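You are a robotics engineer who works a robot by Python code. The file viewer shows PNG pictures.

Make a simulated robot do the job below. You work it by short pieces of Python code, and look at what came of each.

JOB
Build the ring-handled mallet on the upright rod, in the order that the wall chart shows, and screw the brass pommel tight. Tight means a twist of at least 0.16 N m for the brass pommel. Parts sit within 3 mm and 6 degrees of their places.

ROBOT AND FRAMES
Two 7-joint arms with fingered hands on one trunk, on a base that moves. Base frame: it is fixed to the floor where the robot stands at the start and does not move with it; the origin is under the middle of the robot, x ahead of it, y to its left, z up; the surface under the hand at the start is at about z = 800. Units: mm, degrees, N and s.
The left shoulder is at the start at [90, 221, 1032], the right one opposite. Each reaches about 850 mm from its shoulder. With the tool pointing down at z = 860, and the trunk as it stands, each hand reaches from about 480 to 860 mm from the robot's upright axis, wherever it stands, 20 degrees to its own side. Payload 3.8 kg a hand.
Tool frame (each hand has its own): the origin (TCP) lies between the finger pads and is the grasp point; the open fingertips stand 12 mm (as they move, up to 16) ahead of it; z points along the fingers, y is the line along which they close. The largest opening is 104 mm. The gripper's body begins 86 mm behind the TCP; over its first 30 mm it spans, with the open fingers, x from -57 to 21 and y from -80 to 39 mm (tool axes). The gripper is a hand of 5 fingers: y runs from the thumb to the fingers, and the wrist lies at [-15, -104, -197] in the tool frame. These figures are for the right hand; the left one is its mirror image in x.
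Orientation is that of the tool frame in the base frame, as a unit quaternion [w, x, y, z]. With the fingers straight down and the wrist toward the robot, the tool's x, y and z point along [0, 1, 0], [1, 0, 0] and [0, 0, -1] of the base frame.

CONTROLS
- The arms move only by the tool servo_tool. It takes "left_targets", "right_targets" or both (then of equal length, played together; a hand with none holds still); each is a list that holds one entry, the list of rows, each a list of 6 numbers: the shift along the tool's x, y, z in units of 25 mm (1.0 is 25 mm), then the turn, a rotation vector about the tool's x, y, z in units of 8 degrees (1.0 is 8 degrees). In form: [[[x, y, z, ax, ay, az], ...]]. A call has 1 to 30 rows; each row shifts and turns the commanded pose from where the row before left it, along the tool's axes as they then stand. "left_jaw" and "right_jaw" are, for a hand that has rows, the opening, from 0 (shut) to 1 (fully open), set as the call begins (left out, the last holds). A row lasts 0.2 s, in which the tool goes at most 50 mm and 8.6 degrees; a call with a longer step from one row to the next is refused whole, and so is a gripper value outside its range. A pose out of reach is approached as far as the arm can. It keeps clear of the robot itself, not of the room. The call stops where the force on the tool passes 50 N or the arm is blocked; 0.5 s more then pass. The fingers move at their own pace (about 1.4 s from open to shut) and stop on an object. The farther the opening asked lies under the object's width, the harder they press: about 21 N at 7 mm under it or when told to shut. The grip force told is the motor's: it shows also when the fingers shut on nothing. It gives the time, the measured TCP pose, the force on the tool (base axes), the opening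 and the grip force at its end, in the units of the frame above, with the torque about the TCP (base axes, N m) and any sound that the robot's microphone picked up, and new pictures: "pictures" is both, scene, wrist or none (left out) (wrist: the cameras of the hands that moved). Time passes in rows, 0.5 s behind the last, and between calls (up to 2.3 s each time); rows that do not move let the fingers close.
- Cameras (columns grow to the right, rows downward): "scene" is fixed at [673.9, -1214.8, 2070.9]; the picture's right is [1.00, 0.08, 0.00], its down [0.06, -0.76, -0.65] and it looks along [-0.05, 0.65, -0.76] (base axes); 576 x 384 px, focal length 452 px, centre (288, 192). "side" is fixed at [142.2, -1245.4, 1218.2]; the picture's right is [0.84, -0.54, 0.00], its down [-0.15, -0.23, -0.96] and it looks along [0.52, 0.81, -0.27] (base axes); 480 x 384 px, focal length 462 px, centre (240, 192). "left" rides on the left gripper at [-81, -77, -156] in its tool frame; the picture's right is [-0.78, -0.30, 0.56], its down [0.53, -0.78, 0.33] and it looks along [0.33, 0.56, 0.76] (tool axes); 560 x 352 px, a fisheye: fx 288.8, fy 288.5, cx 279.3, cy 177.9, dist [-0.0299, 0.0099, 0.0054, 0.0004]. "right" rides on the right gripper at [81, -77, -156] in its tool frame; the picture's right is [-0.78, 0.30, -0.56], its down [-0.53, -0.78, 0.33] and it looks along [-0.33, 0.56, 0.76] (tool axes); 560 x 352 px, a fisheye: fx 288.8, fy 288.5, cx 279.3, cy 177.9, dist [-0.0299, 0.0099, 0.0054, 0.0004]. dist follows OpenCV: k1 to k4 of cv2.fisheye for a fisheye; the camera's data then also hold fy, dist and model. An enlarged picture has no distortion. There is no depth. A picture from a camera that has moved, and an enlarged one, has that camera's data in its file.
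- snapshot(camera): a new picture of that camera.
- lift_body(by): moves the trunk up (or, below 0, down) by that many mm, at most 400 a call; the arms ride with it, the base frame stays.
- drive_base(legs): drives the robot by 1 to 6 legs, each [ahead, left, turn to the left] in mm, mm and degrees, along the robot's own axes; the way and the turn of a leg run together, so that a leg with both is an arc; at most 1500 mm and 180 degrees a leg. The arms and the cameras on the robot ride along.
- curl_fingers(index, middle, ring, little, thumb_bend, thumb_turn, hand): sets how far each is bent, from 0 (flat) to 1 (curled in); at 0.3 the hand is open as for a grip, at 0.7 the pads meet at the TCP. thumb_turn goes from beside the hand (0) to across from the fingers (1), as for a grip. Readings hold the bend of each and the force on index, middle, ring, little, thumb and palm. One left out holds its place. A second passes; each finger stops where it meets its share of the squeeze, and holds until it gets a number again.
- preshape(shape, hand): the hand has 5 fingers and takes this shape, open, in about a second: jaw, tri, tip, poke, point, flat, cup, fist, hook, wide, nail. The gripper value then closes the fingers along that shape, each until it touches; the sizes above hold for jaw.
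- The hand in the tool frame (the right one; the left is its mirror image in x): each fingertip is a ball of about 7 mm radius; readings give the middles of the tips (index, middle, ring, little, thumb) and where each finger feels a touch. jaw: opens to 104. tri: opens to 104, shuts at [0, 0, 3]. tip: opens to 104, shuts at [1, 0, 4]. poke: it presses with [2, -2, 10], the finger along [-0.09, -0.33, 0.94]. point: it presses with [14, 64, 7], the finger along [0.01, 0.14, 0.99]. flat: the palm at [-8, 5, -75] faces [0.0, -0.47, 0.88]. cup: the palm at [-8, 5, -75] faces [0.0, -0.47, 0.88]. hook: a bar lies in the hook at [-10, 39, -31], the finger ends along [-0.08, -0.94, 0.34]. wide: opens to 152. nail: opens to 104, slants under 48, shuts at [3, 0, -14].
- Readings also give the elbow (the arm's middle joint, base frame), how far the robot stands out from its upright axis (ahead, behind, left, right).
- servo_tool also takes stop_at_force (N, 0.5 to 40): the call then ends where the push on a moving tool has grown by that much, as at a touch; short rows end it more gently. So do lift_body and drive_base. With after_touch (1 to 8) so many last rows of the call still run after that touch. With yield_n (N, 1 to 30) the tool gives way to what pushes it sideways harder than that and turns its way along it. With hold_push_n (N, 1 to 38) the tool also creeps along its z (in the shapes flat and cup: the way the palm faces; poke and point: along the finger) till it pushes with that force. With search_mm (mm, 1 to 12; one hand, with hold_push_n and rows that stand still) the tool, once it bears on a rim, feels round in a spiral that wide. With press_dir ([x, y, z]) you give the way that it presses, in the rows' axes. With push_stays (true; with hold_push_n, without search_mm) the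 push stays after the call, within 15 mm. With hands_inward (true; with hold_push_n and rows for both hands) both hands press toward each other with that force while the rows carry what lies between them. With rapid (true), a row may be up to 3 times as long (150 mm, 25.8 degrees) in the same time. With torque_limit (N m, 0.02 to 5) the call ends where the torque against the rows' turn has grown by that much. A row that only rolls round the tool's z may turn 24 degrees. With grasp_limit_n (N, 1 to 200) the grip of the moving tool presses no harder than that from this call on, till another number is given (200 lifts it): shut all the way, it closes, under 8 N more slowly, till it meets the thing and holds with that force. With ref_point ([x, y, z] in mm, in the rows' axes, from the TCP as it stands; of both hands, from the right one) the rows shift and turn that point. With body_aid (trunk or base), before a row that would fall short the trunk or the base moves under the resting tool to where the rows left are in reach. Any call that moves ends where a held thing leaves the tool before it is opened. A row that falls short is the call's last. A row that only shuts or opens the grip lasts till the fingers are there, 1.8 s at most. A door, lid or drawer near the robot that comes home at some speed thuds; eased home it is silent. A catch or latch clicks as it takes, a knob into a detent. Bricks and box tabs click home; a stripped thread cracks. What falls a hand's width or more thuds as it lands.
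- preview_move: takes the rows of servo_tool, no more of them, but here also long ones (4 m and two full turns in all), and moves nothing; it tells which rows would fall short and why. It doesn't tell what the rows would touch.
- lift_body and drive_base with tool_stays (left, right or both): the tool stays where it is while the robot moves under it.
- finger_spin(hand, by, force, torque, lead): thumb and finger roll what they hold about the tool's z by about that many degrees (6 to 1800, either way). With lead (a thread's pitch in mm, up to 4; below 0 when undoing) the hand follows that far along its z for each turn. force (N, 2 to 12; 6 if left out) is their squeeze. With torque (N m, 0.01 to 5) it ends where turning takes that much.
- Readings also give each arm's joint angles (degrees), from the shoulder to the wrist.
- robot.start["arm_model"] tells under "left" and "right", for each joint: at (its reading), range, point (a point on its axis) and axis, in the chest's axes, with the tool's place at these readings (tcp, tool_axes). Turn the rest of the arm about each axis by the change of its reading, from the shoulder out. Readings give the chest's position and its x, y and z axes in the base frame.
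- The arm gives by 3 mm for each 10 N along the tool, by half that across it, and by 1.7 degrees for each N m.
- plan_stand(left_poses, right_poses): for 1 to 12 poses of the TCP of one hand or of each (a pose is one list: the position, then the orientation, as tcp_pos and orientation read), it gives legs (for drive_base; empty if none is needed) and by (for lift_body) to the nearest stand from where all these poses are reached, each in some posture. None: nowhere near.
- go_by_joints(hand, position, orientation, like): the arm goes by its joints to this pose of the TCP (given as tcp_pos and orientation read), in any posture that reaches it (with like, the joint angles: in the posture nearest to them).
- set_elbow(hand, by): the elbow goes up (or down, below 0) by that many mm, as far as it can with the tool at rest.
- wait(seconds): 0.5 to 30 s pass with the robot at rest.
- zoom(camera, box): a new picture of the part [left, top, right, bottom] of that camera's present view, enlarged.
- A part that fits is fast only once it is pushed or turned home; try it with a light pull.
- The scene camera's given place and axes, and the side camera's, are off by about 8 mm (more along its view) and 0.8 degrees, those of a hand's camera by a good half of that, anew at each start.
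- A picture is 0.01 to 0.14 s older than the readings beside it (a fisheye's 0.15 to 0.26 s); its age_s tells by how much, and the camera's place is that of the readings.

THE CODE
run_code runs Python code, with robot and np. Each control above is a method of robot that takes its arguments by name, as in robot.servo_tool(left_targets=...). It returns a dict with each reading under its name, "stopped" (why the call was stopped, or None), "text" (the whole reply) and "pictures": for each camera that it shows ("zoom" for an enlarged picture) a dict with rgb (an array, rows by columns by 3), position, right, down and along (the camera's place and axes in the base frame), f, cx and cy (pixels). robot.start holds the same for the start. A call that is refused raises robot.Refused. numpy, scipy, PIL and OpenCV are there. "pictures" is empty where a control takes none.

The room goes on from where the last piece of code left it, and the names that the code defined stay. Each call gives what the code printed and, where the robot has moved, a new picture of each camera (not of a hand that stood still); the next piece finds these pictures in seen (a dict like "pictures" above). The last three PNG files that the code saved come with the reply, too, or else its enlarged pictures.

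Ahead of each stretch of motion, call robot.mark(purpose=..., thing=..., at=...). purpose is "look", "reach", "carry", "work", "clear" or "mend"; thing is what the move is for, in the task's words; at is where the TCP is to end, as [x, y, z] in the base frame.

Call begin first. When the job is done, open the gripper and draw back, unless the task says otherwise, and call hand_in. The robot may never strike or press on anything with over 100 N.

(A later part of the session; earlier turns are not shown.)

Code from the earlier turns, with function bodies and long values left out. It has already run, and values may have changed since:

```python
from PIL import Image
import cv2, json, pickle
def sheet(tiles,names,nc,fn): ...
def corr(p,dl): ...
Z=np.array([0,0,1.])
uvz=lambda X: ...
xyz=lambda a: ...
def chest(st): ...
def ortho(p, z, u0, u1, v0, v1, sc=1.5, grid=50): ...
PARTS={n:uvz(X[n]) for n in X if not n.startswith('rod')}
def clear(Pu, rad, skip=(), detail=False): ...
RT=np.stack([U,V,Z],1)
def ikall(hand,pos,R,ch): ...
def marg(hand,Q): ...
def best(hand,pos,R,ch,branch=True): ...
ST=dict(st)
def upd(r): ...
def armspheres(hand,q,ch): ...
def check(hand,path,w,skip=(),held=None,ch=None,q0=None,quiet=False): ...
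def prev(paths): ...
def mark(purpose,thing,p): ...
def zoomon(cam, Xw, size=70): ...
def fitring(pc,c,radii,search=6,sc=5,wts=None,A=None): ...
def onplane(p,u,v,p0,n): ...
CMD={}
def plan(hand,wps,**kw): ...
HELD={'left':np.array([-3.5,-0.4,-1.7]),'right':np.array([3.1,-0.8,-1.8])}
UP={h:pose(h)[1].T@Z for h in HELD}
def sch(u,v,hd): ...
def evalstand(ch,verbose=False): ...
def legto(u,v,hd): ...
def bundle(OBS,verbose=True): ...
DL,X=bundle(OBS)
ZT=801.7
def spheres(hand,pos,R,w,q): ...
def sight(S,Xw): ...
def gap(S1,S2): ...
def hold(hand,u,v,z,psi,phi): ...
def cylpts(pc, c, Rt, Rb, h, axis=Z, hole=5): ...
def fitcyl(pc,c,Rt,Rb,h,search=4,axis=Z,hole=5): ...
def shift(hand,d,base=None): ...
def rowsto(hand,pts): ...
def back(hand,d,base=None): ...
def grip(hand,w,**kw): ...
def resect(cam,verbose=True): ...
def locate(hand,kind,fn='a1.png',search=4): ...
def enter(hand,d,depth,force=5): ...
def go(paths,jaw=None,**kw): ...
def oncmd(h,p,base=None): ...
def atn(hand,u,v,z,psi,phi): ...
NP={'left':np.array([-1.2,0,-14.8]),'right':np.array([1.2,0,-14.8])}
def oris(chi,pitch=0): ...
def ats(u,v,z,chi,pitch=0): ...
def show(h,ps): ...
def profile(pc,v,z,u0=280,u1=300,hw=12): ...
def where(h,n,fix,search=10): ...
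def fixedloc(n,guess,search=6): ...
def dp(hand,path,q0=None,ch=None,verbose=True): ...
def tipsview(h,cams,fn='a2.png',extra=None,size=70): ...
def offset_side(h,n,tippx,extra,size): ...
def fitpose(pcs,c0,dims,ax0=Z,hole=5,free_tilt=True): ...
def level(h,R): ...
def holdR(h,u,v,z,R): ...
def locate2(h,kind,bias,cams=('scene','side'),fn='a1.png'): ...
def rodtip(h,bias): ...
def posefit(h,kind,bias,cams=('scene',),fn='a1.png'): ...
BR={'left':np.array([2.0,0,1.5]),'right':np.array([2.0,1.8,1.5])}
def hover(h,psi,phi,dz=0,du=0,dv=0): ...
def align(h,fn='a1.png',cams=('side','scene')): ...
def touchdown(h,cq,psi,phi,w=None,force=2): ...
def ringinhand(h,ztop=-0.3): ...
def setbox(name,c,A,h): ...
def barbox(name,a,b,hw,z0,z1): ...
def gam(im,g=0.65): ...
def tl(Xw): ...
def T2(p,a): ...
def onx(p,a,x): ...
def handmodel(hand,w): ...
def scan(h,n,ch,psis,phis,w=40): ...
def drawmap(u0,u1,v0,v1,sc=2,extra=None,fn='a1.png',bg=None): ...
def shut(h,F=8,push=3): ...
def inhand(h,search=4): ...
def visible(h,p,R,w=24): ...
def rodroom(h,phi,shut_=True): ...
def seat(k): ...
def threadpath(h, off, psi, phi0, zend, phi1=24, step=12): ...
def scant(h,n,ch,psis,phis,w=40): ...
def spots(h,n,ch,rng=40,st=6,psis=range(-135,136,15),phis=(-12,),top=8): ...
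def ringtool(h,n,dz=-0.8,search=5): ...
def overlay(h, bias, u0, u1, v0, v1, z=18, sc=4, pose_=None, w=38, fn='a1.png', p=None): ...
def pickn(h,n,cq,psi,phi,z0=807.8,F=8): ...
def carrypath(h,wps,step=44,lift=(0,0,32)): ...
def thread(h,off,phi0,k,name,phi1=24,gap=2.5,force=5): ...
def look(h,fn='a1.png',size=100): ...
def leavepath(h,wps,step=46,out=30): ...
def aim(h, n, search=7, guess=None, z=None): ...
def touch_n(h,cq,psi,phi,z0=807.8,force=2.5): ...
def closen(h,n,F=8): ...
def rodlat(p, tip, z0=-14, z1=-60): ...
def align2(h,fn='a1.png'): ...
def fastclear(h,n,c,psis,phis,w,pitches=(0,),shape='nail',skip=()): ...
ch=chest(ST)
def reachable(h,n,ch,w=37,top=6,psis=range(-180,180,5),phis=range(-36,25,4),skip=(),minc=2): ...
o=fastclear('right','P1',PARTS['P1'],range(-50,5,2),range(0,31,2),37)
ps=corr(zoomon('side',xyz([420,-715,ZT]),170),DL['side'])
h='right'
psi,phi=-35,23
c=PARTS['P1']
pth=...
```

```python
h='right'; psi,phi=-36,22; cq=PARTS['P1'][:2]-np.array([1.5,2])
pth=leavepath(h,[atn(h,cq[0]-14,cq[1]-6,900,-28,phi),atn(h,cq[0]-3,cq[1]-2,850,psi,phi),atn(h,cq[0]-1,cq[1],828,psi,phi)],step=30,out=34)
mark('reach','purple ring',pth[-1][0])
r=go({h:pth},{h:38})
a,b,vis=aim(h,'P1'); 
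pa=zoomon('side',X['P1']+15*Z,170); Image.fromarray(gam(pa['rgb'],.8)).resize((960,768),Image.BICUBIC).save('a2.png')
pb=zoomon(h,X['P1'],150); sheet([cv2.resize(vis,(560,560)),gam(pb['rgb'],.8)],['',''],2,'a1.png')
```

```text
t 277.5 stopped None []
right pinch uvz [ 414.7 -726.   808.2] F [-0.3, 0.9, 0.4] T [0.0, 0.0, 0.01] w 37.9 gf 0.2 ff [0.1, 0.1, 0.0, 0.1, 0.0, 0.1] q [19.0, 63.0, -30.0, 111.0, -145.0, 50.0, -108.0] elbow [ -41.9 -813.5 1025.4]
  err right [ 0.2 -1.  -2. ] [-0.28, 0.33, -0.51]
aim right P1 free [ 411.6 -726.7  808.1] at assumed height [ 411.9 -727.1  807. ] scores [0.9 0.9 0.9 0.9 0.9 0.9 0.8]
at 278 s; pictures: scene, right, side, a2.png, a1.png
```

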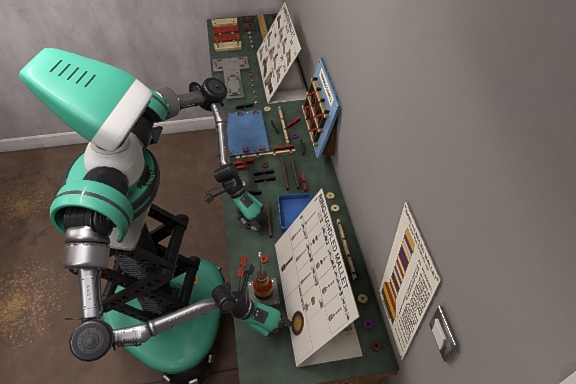

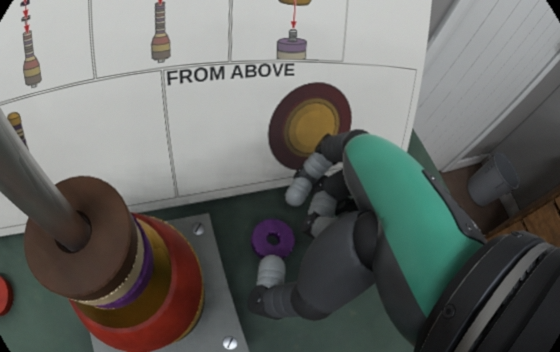

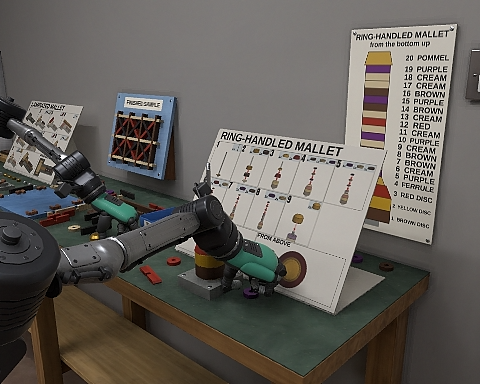

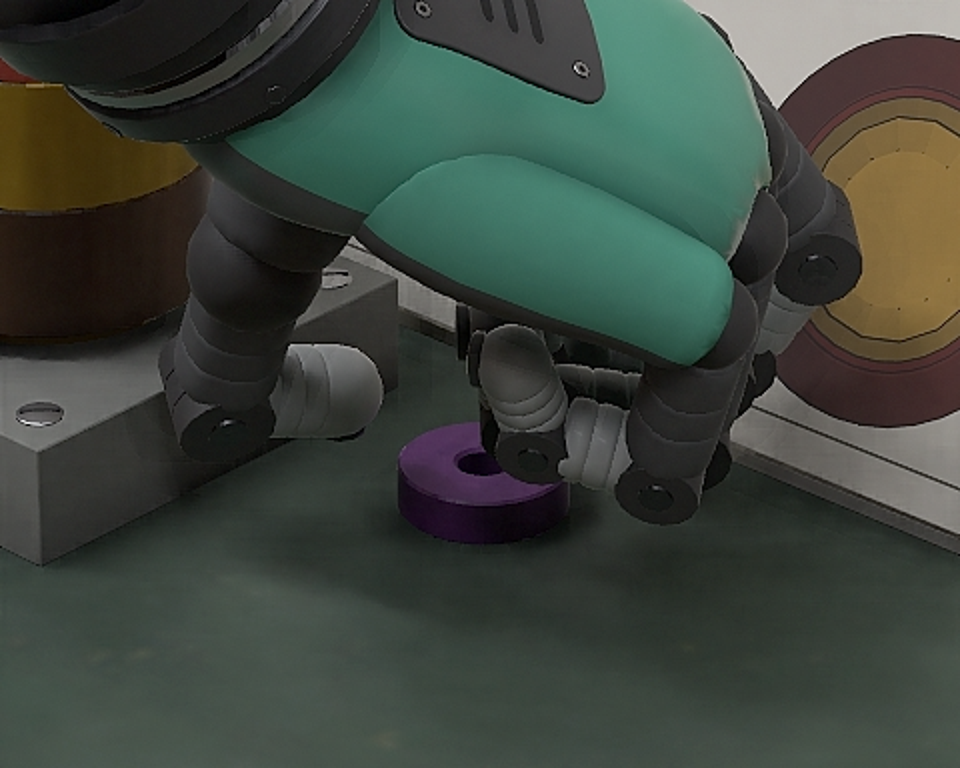

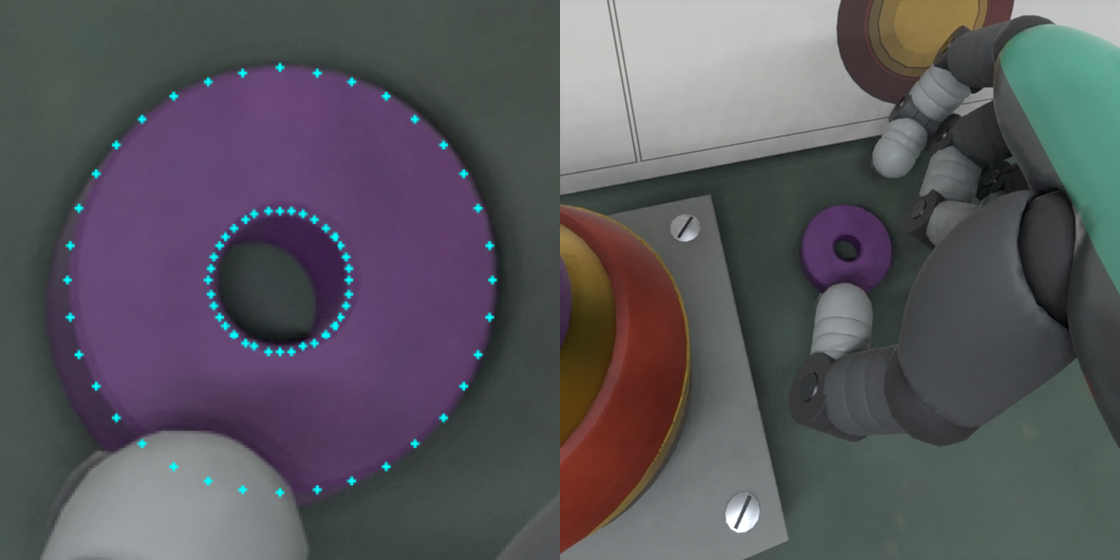

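```python
def pickn(h,n,cq,psi,phi,z0=808.5,F=8):
    r=touch_n(h,cq,psi,phi,z0); tch=r.get(h+'_touch') or [None]*5; zc=uvz(CMD[h][0]+CMD[h][1]@NP[h])[2]
    assert r['stopped'] is not None and abs(zc-z0)<3.5 and all(t is None for t in tch[1:4]), 'touch not as expected'
    UP[h]=CMD[h][1].T@Z; HELD[h]=NP[h]-1.3*UP[h]; Hh,v=inhand(h,5); e=CMD[h][1]@(Hh-HELD[h]); ex=CMD[h][1][:,0]-Z*CMD[h][1][2,0]; ex/=np.linalg.norm(ex)
    if abs(e@ex)>1.5:
        print('centring by',e@ex); go({h:[CMD[h],(CMD[h][0]+ex*(e@ex)+0.4*Z,CMD[h][1])]})
    return closen(h,n,F)
h='right'
mark('reach','purple ring',atn(h,411.7,-726.9,809,psi,phi)[0])
v=pickn(h,'P1',(411.7,-726.9),psi,phi,809); 
pa=zoomon('side',X['P1']+5*Z,110); sheet([v,cv2.resize(gam(pa['rgb'],.8),(500,400))[:,50:450]],['',''],2,'a1.png')
```

```text
t 279.5 stopped stopped in row 7 (right hand): the force on the tool changed by as much as was asked; the commanded pose now lies on the row's line, as far along as the tool got []
right pinch uvz [ 415.7 -724.6  790.3] F [1.0, -0.4, 0.6] T [-0.01, 0.02, 0.01] w 37.8 gf 0.0 ff [0.3, 0.0, 0.0, 0.0, 0.5, 0.1] q [18.0, 60.0, -30.0, 110.0, -147.0, 50.0, -109.0] elbow [ -38.1 -806.4 1016.1]
  err right [ 0.4 -1.5  5.6] [-0.28, 0.33, -0.51]
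NP cmd [ 411.7 -726.9  808.1] [[-2.8, 20.9, -8.0], None, None, None, [-2.0, -29.7, -7.2]]
in hand [  1.2  -1.2 -13.4] 0.94 | free fit [  0.4  -0.3 -11.8] tilt vs assumed (tool x,y) [ 0.1 -1.9] [0.72]
t 281.2 stopped None []
right pinch uvz [ 415.3 -725.4  789.7] F [-1.4, -1.4, 3.3] T [0.0, 0.04, 0.01] w 25.0 gf 7.8 ff [7.9, 0.0, 0.1, 0.1, 9.7, 0.0] q [18.0, 60.0, -30.0, 110.0, -147.0, 49.0, -109.0] elbow [ -38.1 -806.4 1016.1]
moved [-0.4 -0.8 -0.6] [3.1, 18.8, -13.8] [3.1, -21.7, -14.4] [[1.3, 14.0, -10.9], None, None, None, [0.4, -16.8, -10.6]]
in hand [  1.9  -0.7 -13.1] 0.9 | free fit [  1.6  -0.3 -12.5] tilt vs assumed (tool x,y) [-0.4  0.3] [0.64]
at 281 s; pictures: scene, right, side, a1.png
```

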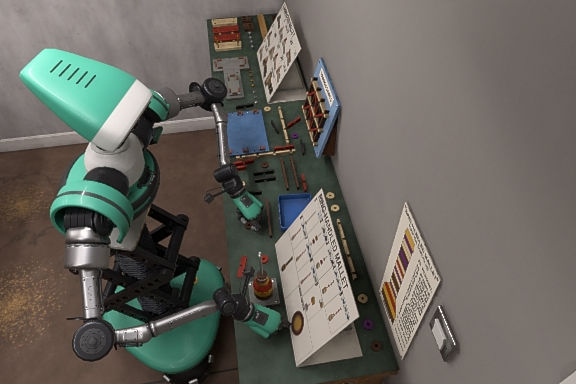

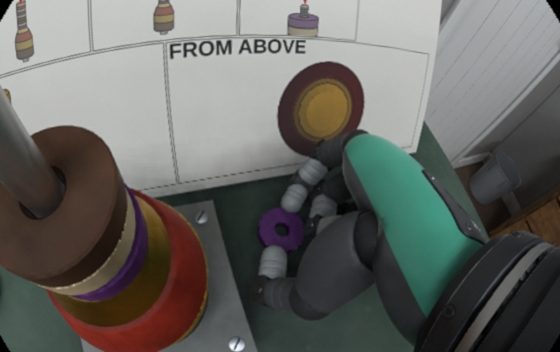

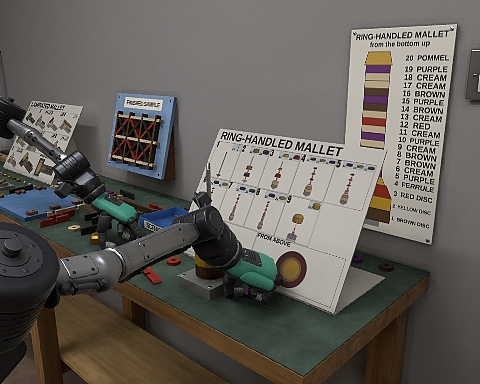

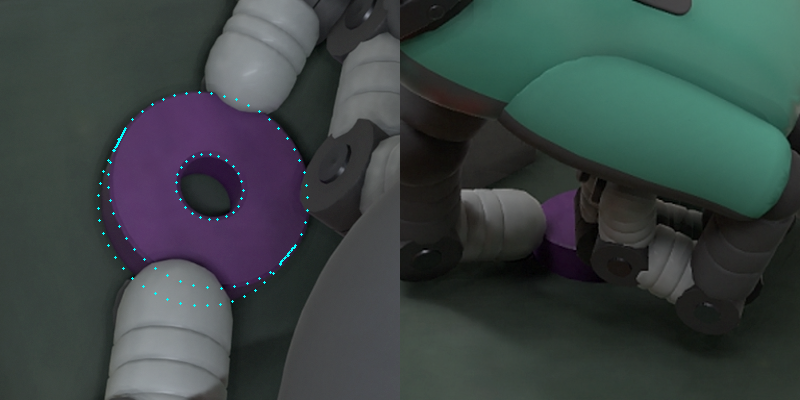

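```python
h='right'
pth=carrypath(h,[hold(h,385,-825,840,-28,22)],lift=(-3,-3,26),step=36); res=check(h,pth,24)
mark('carry','purple ring',pth[-1][0])
r=go({h:pth}); print(r.get('right_touch')); Hh,v=inhand(h); Image.fromarray(v).save('a2.png')
assert r['stopped'] is None and r['right_gripper_force']>6
h='left'; phi=0; BR[h]=np.array([1.4,2.1,-0.6])
pth=carrypath(h,[hold(h,378,-400,930,-49,phi),hover(h,-46,phi,14,0,70),hover(h,-45,phi,7,0,8),hover(h,-45,phi)]); res=check(h,pth,24); dp(h,pth)
assert res['hand'][0][0]>3 and min(res['margin'])>8
mark('carry','brown ring',pth[-1][0])
r=go({h:pth})
if r['stopped'] is None: off,ax=align(h); off2=align2(h,'a3.png')
```

```text
right 8 rows {'hand': ((5.3, 'thumb', 'table'), 1), 'arm': (101, 'head', 1), 'margin': [17, 18, 21, 28, 35, 39, 36, 33], 'q': [17.0, 77.0, -27.0, 101.0, -111.0, 34.0, -139.0]}
t 284.1 stopped None []
right pinch uvz [ 387.7 -821.9  821.7] F [0.5, 0.3, -0.2] T [-0.01, 0.01, 0.03] w 24.3 gf 3.4 ff [4.2, 0.1, 0.0, 0.0, 4.2, 0.0] q [17.0, 77.0, -28.0, 101.0, -113.0, 34.0, -137.0] elbow [ -62.3 -836.7 1093.1]
  err right [-0.1 -0.7 -1.8] [-0.39, 0.27, -0.42]
[[1.6, 13.5, -12.4], None, None, None, [1.3, -16.3, -14.2]]
in hand [  1.6  -1.2 -13.2] 0.9 | free fit [  0.8   0.  -11.4] tilt vs assumed (tool x,y) [2.  0.2] [0.6]
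Traceback (most recent call last):
  File "code144", line 6, in <module>
    assert r['stopped'] is None and r['right_gripper_force']>6
           ^^^^^^^^^^^^^^^^^^^^^^^^^^^^^^^^^^^^^^^^^^^^^^^^^^^
AssertionError
at 284 s; pictures: scene, right, side, a2.png
```

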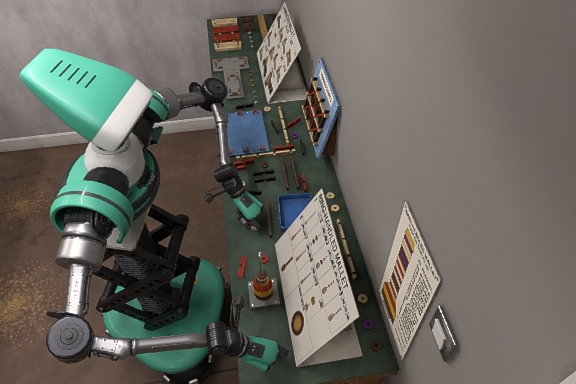

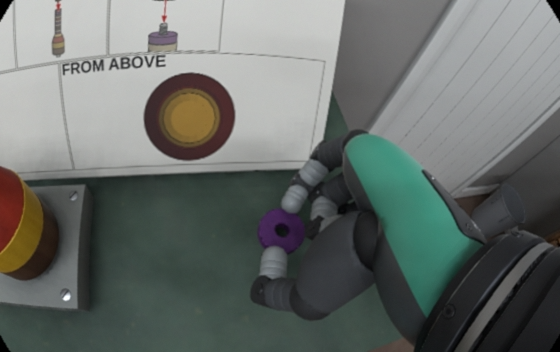

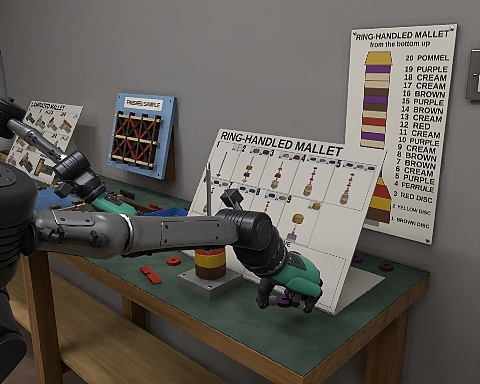

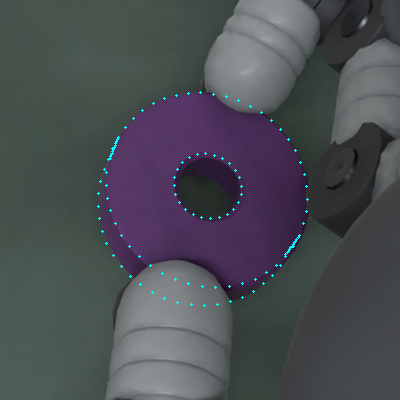

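```python
h='right'; c=CMD[h][0]+CMD[h][1]@HELD[h]
pa=zoomon('side',c-3*Z,70); pb=zoomon('right',c,60); pl=zoomon('left',c,70)
Image.fromarray(gam(pa['rgb'],.6)).resize((960,768),Image.BICUBIC).save('a1.png'); sheet([gam(pb['rgb'],.6),gam(pl['rgb'],.6)],['',''],2,'a2.png')
r=upd(robot.wait(seconds=1)); print(r['right_gripper_width'],r['right_gripper_force'],r['right_finger forces'],r['right_fingertips'],r['right_touch']); Hh,v=inhand(h)
```

```text
24.3 3.2 [4.2, 0.1, 0.1, 0.0, 4.1, 0.0] [[2.1, 18.9, -12.7], [-9.4, -4.3, -56.0], [-24.7, -4.8, -63.5], [-37.3, -6.1, -67.6], [1.5, -21.1, -15.4]] [[1.4, 14.2, -13.4], None, None, None, [1.6, -15.1, -14.0]]
in hand [  1.6  -1.2 -13.2] 0.9 | free fit [  0.9  -0.  -11.5] tilt vs assumed (tool x,y) [2.1 0.3] [0.61]
at 285 s; pictures: scene, side, a1.png, a2.png
```

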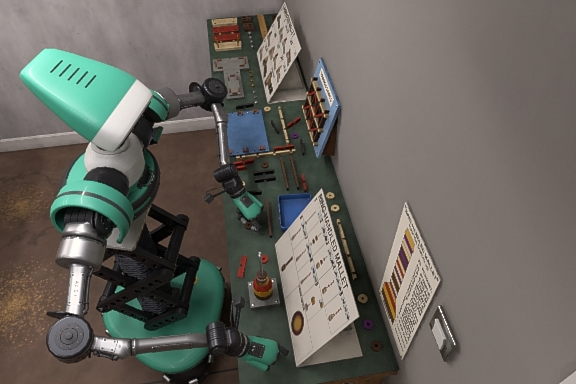

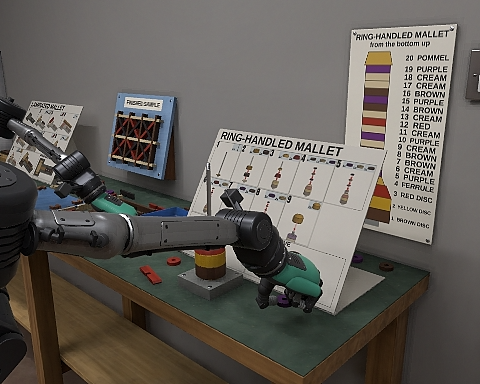

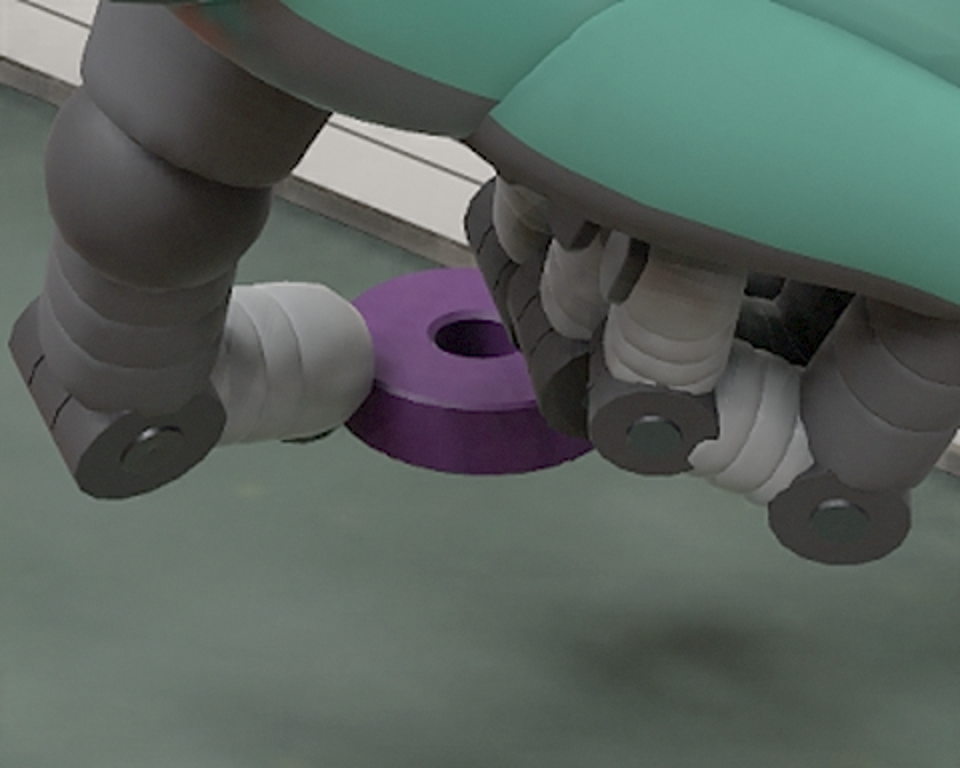

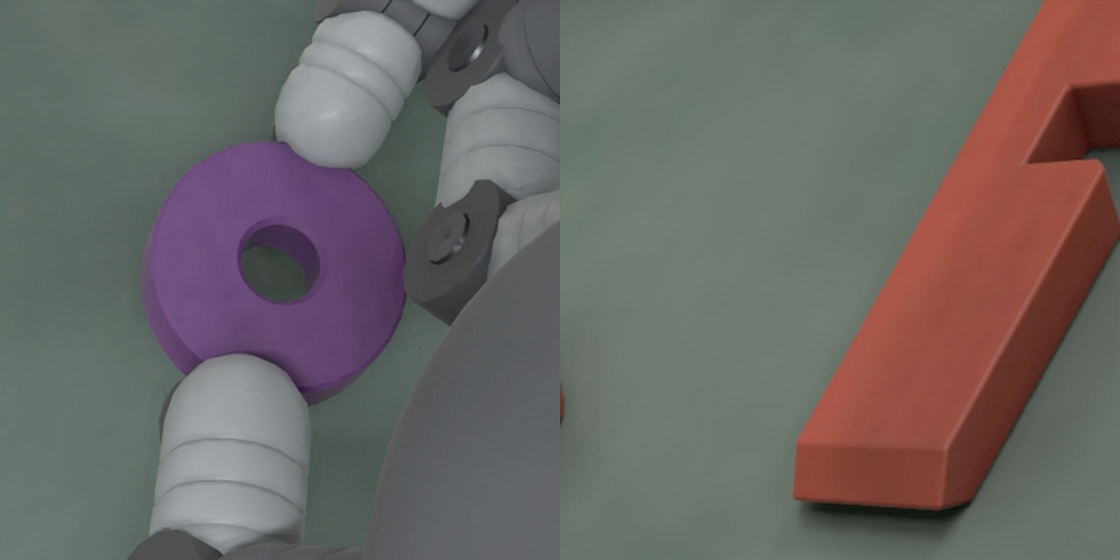

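```python
h='left'; phi=0; BR[h]=np.array([1.4,2.1,-0.6])
pth=carrypath(h,[hold(h,378,-400,930,-49,phi),hover(h,-46,phi,14,0,70),hover(h,-45,phi,7,0,8),hover(h,-45,phi)]); res=check(h,pth,24); dp(h,pth)
assert res['hand'][0][0]>3 and min(res['margin'])>8
mark('carry','brown ring',pth[-1][0])
r=go({h:pth}); print('right',r['right_gripper_width'],r['right_gripper_force'],r['right_touch'])
if r['stopped'] is None: off,ax=align(h); off2=align2(h,'a3.png')
Hh,v=inhand('right')
```

```text
left 14 rows {'hand': ((6.3, 'idx', 'table'), 1), 'arm': (144, 'pommel', 1), 'margin': [16, 15, 14, 13, 12, 13, 18, 23, 30, 38, 33, 25, 22, 21], 'q': [101.0, -1.0, -81.0, 83.0, 63.0, -77.0, 55.0]}
cost 1147 max step 9 min margin 12 min|q6| 51 end [101, -1, -81, 83, 63, -77, 55]
t 288.6 stopped None []
left pinch uvz [ 391.3 -642.2 1040.7] F [-1.1, -0.8, 0.0] T [0.0, 0.0, 0.0] w 23.8 gf 7.8 ff [7.5, 0.2, 0.1, 0.0, 7.5, 0.0] q [102.0, -1.0, -82.0, 83.0, 63.0, -77.0, 56.0] elbow [ 347.9 -229.2 1188.4]
  err left [ 1.3 -0.1 -0.9] [-0.21, -0.53, 0.13]
right 24.3 3.8 [[1.9, 13.6, -12.5], None, None, None, [2.2, -16.2, -14.0]]
ring middle - rod tip [-0.   0.2 14.1] tilt [0.6, 1.2] [0.64, 0.71] | hand cam, in tool [ -1.9   0.7 -13.2] 0.86 bias [1.6 2.4 2.5]
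ring middle - rod tip [-0.7 -0.2 14.2] side 0.34 hand -0.2 scores [0.6 0.9 1. ] bias [0.7 1.9 2.5]
in hand [  1.6  -1.2 -13.2] 0.89 | free fit [  1.   -0.1 -11.8] tilt vs assumed (tool x,y) [2.  0.3] [0.59]
at 289 s; pictures: scene, left, side, a1.png, a3.png
```

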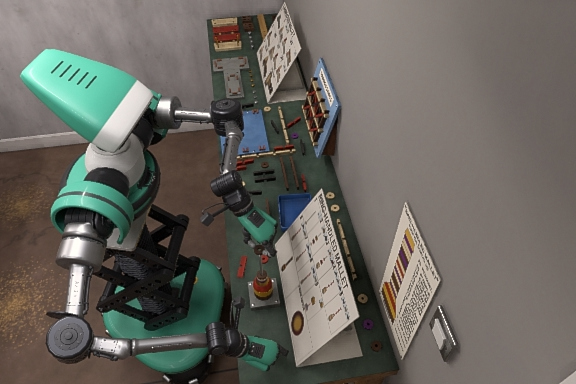

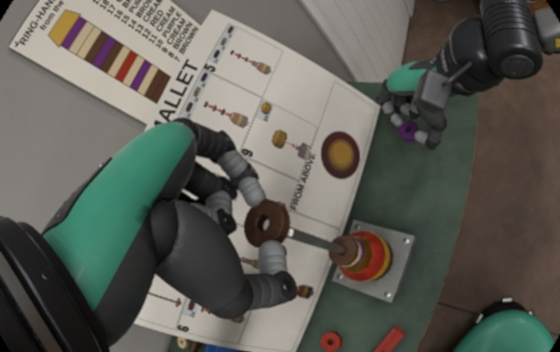

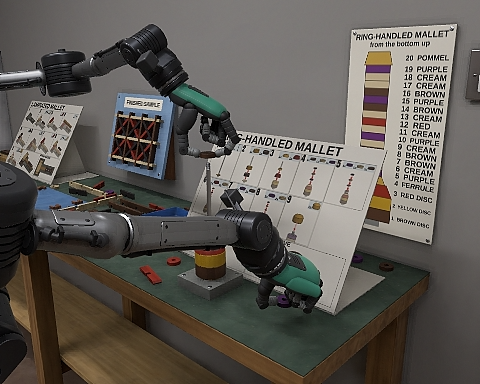

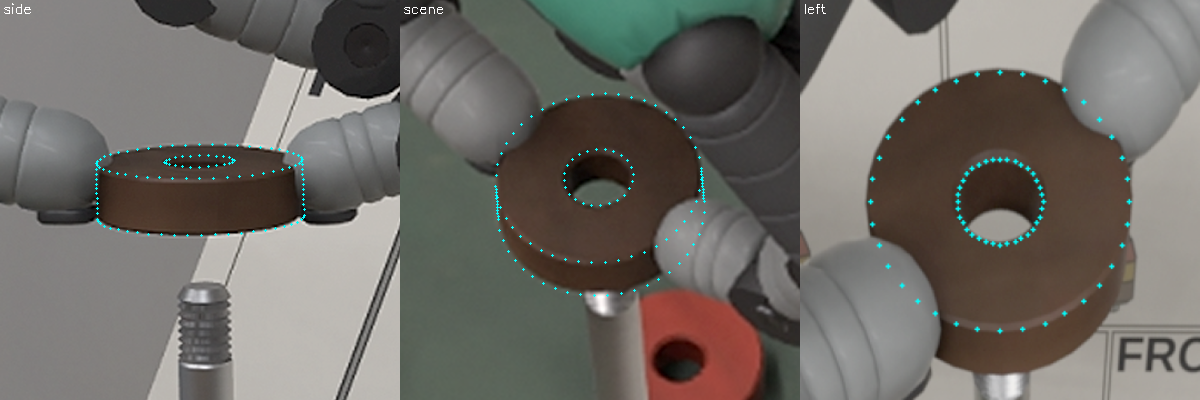

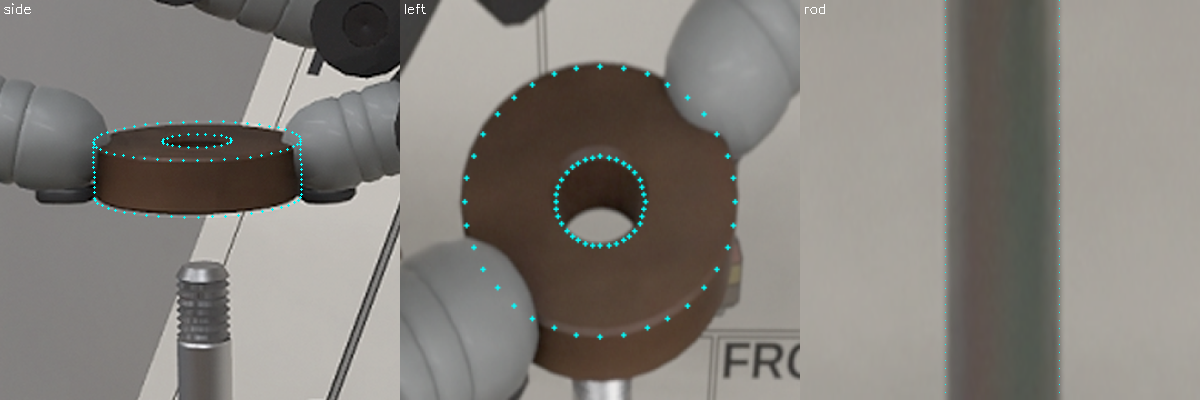

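```python
h='left'; BR[h]=np.array([1.2,2.2,1.0])
r=thread(h,(off+off2)/2,0,8,'brown ring'); look(h); print('right',r['right_gripper_width'],r['right_gripper_force'],r['right_touch'])
c=PARTS['C2']
for psi,phi in [(-45,0),(-48,-6),(-135,-8),(-140,-8),(45,-8),(52,-8)]:
    print(psi,phi,fastclear(h,'C2',c,[psi],[phi],38))
    pth=leavepath(h,[atn(h,425,-540,965,-47,16),atn(h,c[0]+8,c[1]-15,875,psi,phi),atn(h,c[0],c[1],810,psi,phi)]); dp(h,pth)
```

```text
t 294.1 stopped None []
left pinch uvz [ 387.6 -646.7  923.8] F [-0.6, 0.2, 0.9] T [-0.02, -0.03, 0.02] w 23.5 gf 7.8 ff [7.7, 0.1, 0.0, 0.1, 8.5, 0.0] q [81.0, 10.0, -82.0, 88.0, 58.0, -54.0, 59.0] elbow [ 354. -180. 1085.]
  err left [ 2.4  0.5 -1.1] [-0.15, -0.42, 0.72]
[-2.7, 19.2, -13.5] [-3.1, -21.1, -14.7] [[-2.9, 13.8, -13.9], None, None, None, [-2.8, -15.3, -13.8]] ring top [ 389.7 -643.9  941.3] lean 24.0
right 24.3 4.4 [[2.0, 14.0, -12.3], None, None, None, [1.4, -16.1, -14.5]]
-45 0 [(5.9, -45, 0, 0, 'thumb', 'table')]
cost 4174 max step 12 min margin 2 min|q6| 25 end [15, 97, -49, 136, 34, -25, 42]
-48 -6 [(4.1, -48, -6, 0, 'idx', 'bar13')]
cost 4929 max step 17 min margin 0 min|q6| 31 end [51, 94, -84, 138, 29, -31, 38]
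-135 -8 [(5.8, -135, -8, 0, 'thumb', 'table')]
cost 2976 max step 13 min margin 27 min|q6| 55 end [30, 75, -45, 112, 108, -71, -102]
-140 -8 [(5.8, -140, -8, 0, 'thumb', 'table')]
cost 2994 max step 13 min margin 28 min|q6| 55 end [27, 71, -40, 111, 105, -77, -104]
45 -8 [(5.8, 45, -8, 0, 'thumb', 'table')]
cost 2629 max step 11 min margin 7 min|q6| 50 end [92, 57, -120, 133, 46, -101, 141]
52 -8 [(5.8, 52, -8, 0, 'thumb', 'table')]
cost 2231 max step 11 min margin 9 min|q6| 50 end [95, 54, -122, 131, 52, -101, 148]
at 294 s; pictures: scene, left, side, a1.png
```

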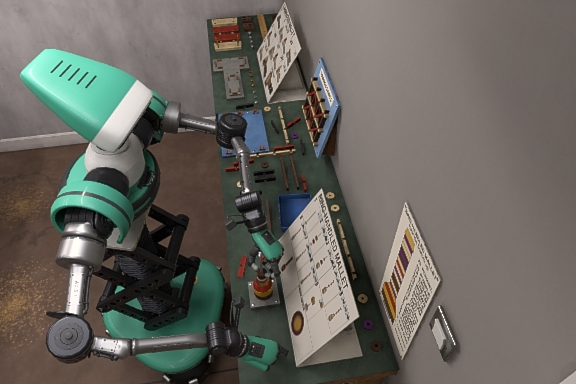

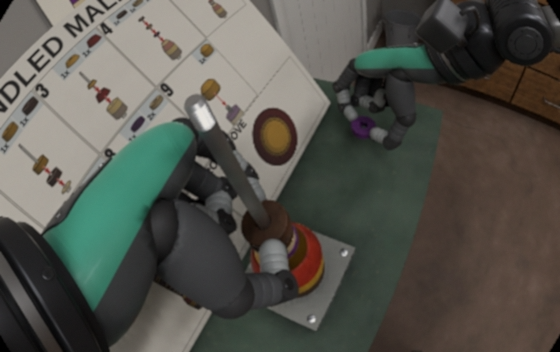

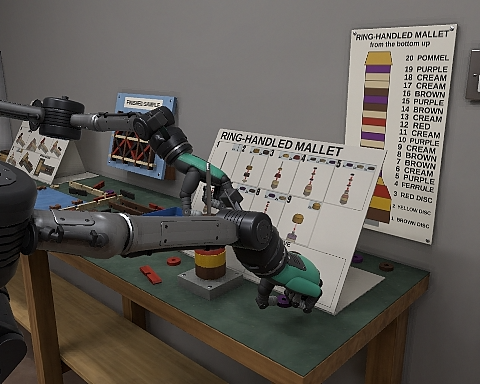

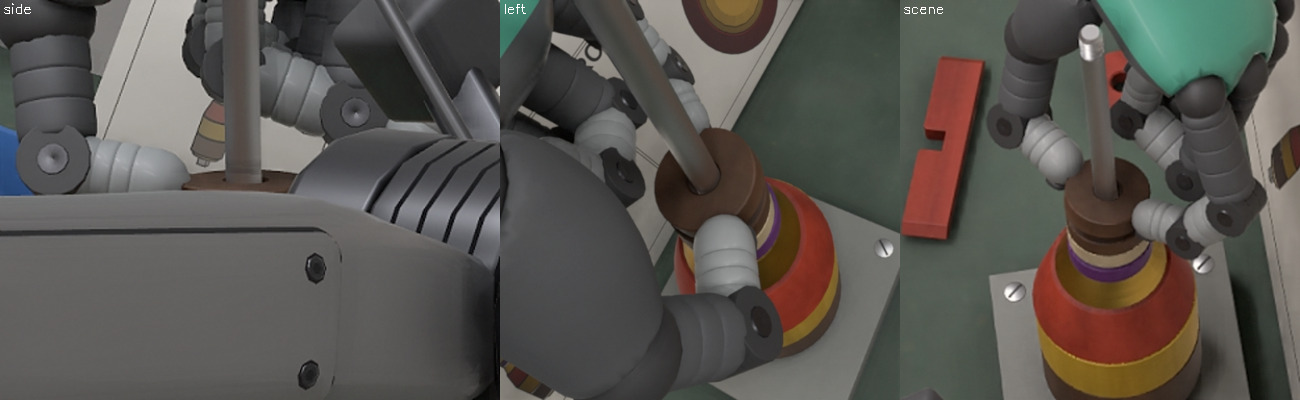

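```python
def reachn(h,n,psi,phi,via,name,w=39,bias=(0,0),zh=828,step=46,minc=4,dry=False):
    cq=PARTS[n][:2]-np.array(bias); wps=list(via)+[atn(h,cq[0],cq[1],zh+34,psi,phi),atn(h,cq[0],cq[1],zh,psi,phi)]
    pth=leavepath(h,wps,step=step); res=check(h,pth[2:],w,skip=(n,)); dp(h,pth); r=prev({h:pth})
    if dry: return pth
    assert res['hand'][0][0]>minc and res['arm'][0]>15 and 'every row' in r['text']
    mark('reach',name,pth[-1][0]); r=go({h:pth},{h:w}); assert r['stopped'] is None
    a,b,vis=aim(h,n); Image.fromarray(vis).save('a3.png'); return a,b
h='left'; psi,phi=-138,-8
a,b=reachn(h,'C2',psi,phi,[atn(h,425,-540,965,-47,16),atn(h,380,-230,890,-125,-5)],'cream ring')
c=PARTS['C2']; bias=np.array([c[0]-b[0],c[1]-b[1],3])
overlay(h,bias,290,470,-270,-60,pose_=atn(h,*c[:2],ZT+8.6,psi,phi))
```

```text
left 15 rows {'hand': ((15.6, 'thumb', 'bar9'), 15), 'arm': (161, 'rod', 1), 'margin': [39, 44, 39, 35, 33, 30, 29, 28, 27, 27, 27, 27, 27, 29, 30], 'q': [61.0, 79.0, -77.0, 113.0, 115.0, -68.0, -105.0]}
cost 3117 max step 15 min margin 27 min|q6| 55 end [33, 76, -46, 113, 109, -74, -102]
preview: every row is in reach
left fingertips at the last pose, as now bent (base frame): [[380.0, -87.0, 825.0], [395.0, -72.0, 871.0], [410.0, -78.0, 881.0], [420.0, -83.0, 886.0], [402.0, -53.0, 826.0]]
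t 298.8 stopped None []
left pinch uvz [ 365.3 -166.7  808. ] F [1.2, -0.4, 0.9] T [0.0, -0.02, -0.03] w 39.4 gf 0.0 ff [0.0, 0.0, 0.0, 0.0, 0.0, 0.1] q [62.0, 80.0, -79.0, 114.0, 115.0, -67.0, -105.0] elbow [ 212.2  129.8 1123.3]
  err left [-1.3  1.9 -1.9] [-0.35, -0.34, 0.6]
aim left C2 free [ 365.  -163.1  809.5] at assumed height [ 365.2 -165.4  806.9] scores [0.7 0.8 0.9 0.9 0.9 0.9 0.8]
at 299 s; pictures: scene, left, side, a3.png, a1.png
```

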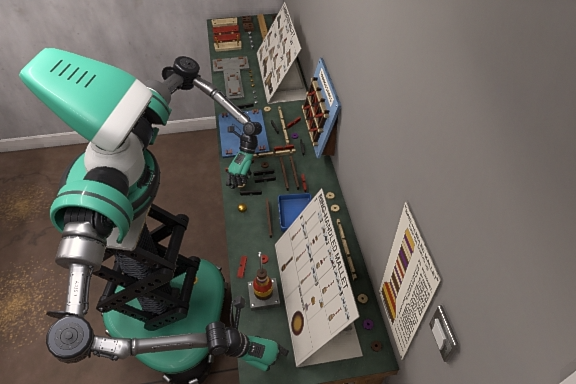

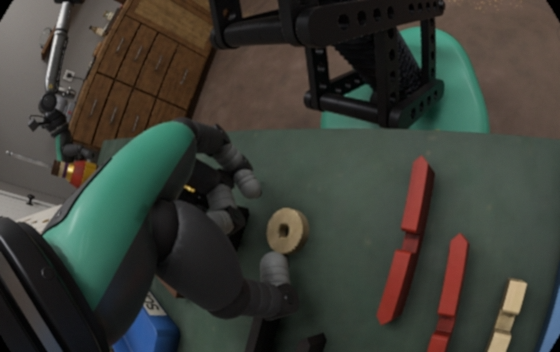

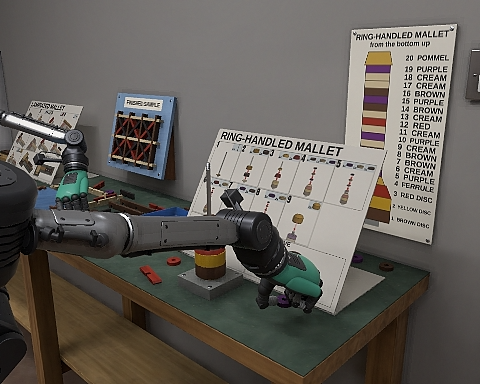

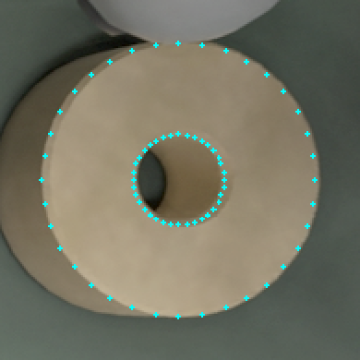

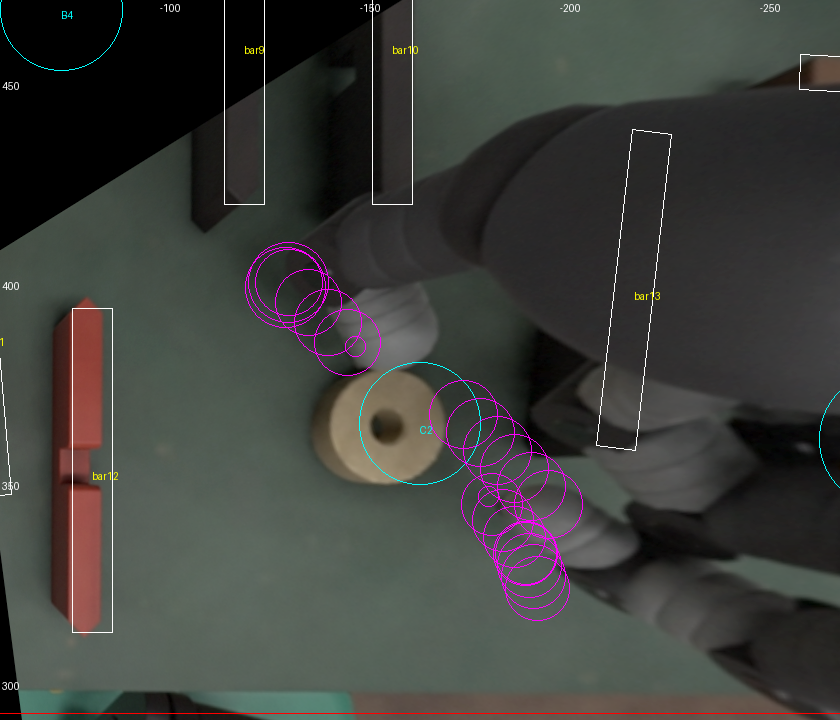

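```python
def torod(h,via,phi,name,psi=-45,step=44,lift=(0,0,32),side=None):
    side=side or ((0,70) if h=='left' else (-5,-60))
    pth=carrypath(h,list(via)+[hover(h,psi,phi,14,*side),hover(h,psi,phi,7,side[0]/8,side[1]/8),hover(h,psi,phi)],step=step,lift=lift); res=check(h,pth[1:],24); dp(h,pth); r=prev({h:pth})
    assert res['hand'][0][0]>3 and 'every row' in r['text']
    mark('carry',name,pth[-1][0]); r=go({h:pth}); print(r.get(h+'_touch'))
    assert r['stopped'] is None
    return r
h='left'; cq=(a[:2]+b[:2])/2
mark('reach','cream ring',atn(h,*cq,809,psi,phi)[0])
v=pickn(h,'C2',cq,psi,phi,809); Image.fromarray(v).save('a2.png')
r=torod(h,[hold(h,375,-220,890,-125,phi)],phi,'cream ring')
off,ax=align(h); off2=align2(h,'a3.png'); print('right',r['right_gripper_width'],r['right_gripper_force'],r['right_touch'])
```

```text
t 300.8 stopped stopped in row 7 (left hand): the force on the tool changed by as much as was asked; the commanded pose now lies on the row's line, as far along as the tool got []
left pinch uvz [ 366.2 -168.5  790.4] F [-0.3, -1.2, 1.7] T [-0.01, 0.02, 0.05] w 40.0 gf 0.0 ff [1.1, 0.1, 0.0, 0.1, 0.0, 0.0] q [60.0, 78.0, -80.0, 112.0, 114.0, -65.0, -107.0] elbow [ 215.1  128.8 1118.4]
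  err left [-1.3 -0.6  6. ] [-0.35, -0.34, 0.6]
NP cmd [ 365.1 -164.2  808.5] [[-5.6, 23.1, -6.5], None, None, None, None]
in hand [ -2.   -0.8 -13.2] 0.87 | free fit [ -2.3  -1.1 -14.1] tilt vs assumed (tool x,y) [-1.4  0.6] [0.81]
t 302.7 stopped None []
left pinch uvz [ 366.5 -167.8  790.2] F [-0.1, 0.5, 3.0] T [-0.03, 0.03, -0.04] w 24.8 gf 8.0 ff [11.3, 0.0, 0.0, 0.0, 9.9, 0.1] q [60.0, 78.0, -80.0, 112.0, 114.0, -65.0, -107.0] elbow [ 217.7  128.4 1113.8]
moved [ 0.3  0.8 -0.2] [-3.1, 18.9, -14.1] [-1.1, -20.4, -15.6] [[-3.2, 14.0, -11.4], None, None, None, [-2.0, -16.3, -13.5]]
in hand [ -1.2   0.7 -13.1] 0.75 | free fit [ -1.8   0.1 -14.4] tilt vs assumed (tool x,y) [-1.1  0.3] [0.65]
left 17 rows {'hand': ((12.6, 'tip', 'rod'), 17), 'arm': (160, 'bar9', 1), 'margin': [31, 30, 28, 24, 21, 18, 17, 16, 17, 20, 24, 30, 27, 23, 19, 16, 15], 'q': [94.0, -8.0, -74.0, 80.0, 50.0, -88.0, 48.0]}
cost 4322 max step 18 min margin 16 min|q6| 55 end [99, -6, -79, 80, 56, -84, 51]
preview: every row is in reach
left fingertips at the last pose, as now bent (base frame): [[552.0, -539.0, 1055.0], [534.0, -523.0, 1098.0], [541.0, -508.0, 1109.0], [545.0, -499.0, 1115.0], [518.0, -518.0, 1056.0]]
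t 306.9 stopped None []
left pinch uvz [ 394.6 -640.5 1037.9] F [-0.5, 0.0, -0.7] T [-0.02, -0.02, -0.02] w 24.3 gf 7.8 ff [7.9, 0.1, 0.0, 0.1, 7.8, 0.1] q [104.0, -5.0, -85.0, 80.0, 61.0, -80.0, 54.0] elbow [ 338.7 -251.7 1203.8]
  err left [ 3.   0.5 -2.5] [0.05, -0.04, 0.4]
[[-3.1, 15.0, -12.9], None, None, None, [-2.4, -14.6, -13.4]]
ring middle - rod tip [ 1.1 -0.1  9.1] tilt [1.7, 1.7] [0.59, 0.46] | hand cam, in tool [ -1.5   0.4 -13.1] 0.77 bias [ 2.8  2.2 -1. ]
ring middle - rod tip [1.7 0.6 9.5] side -0.82 hand 0.4 scores [0.4 0.8 0.9] bias [ 2.9  2.8 -0.6]
right 24.3 3.5 [[1.9, 13.7, -13.3], None, None, None, [2.3, -15.9, -13.8]]
at 307 s; pictures: scene, left, side, a2.png, a1.png, a3.png
```

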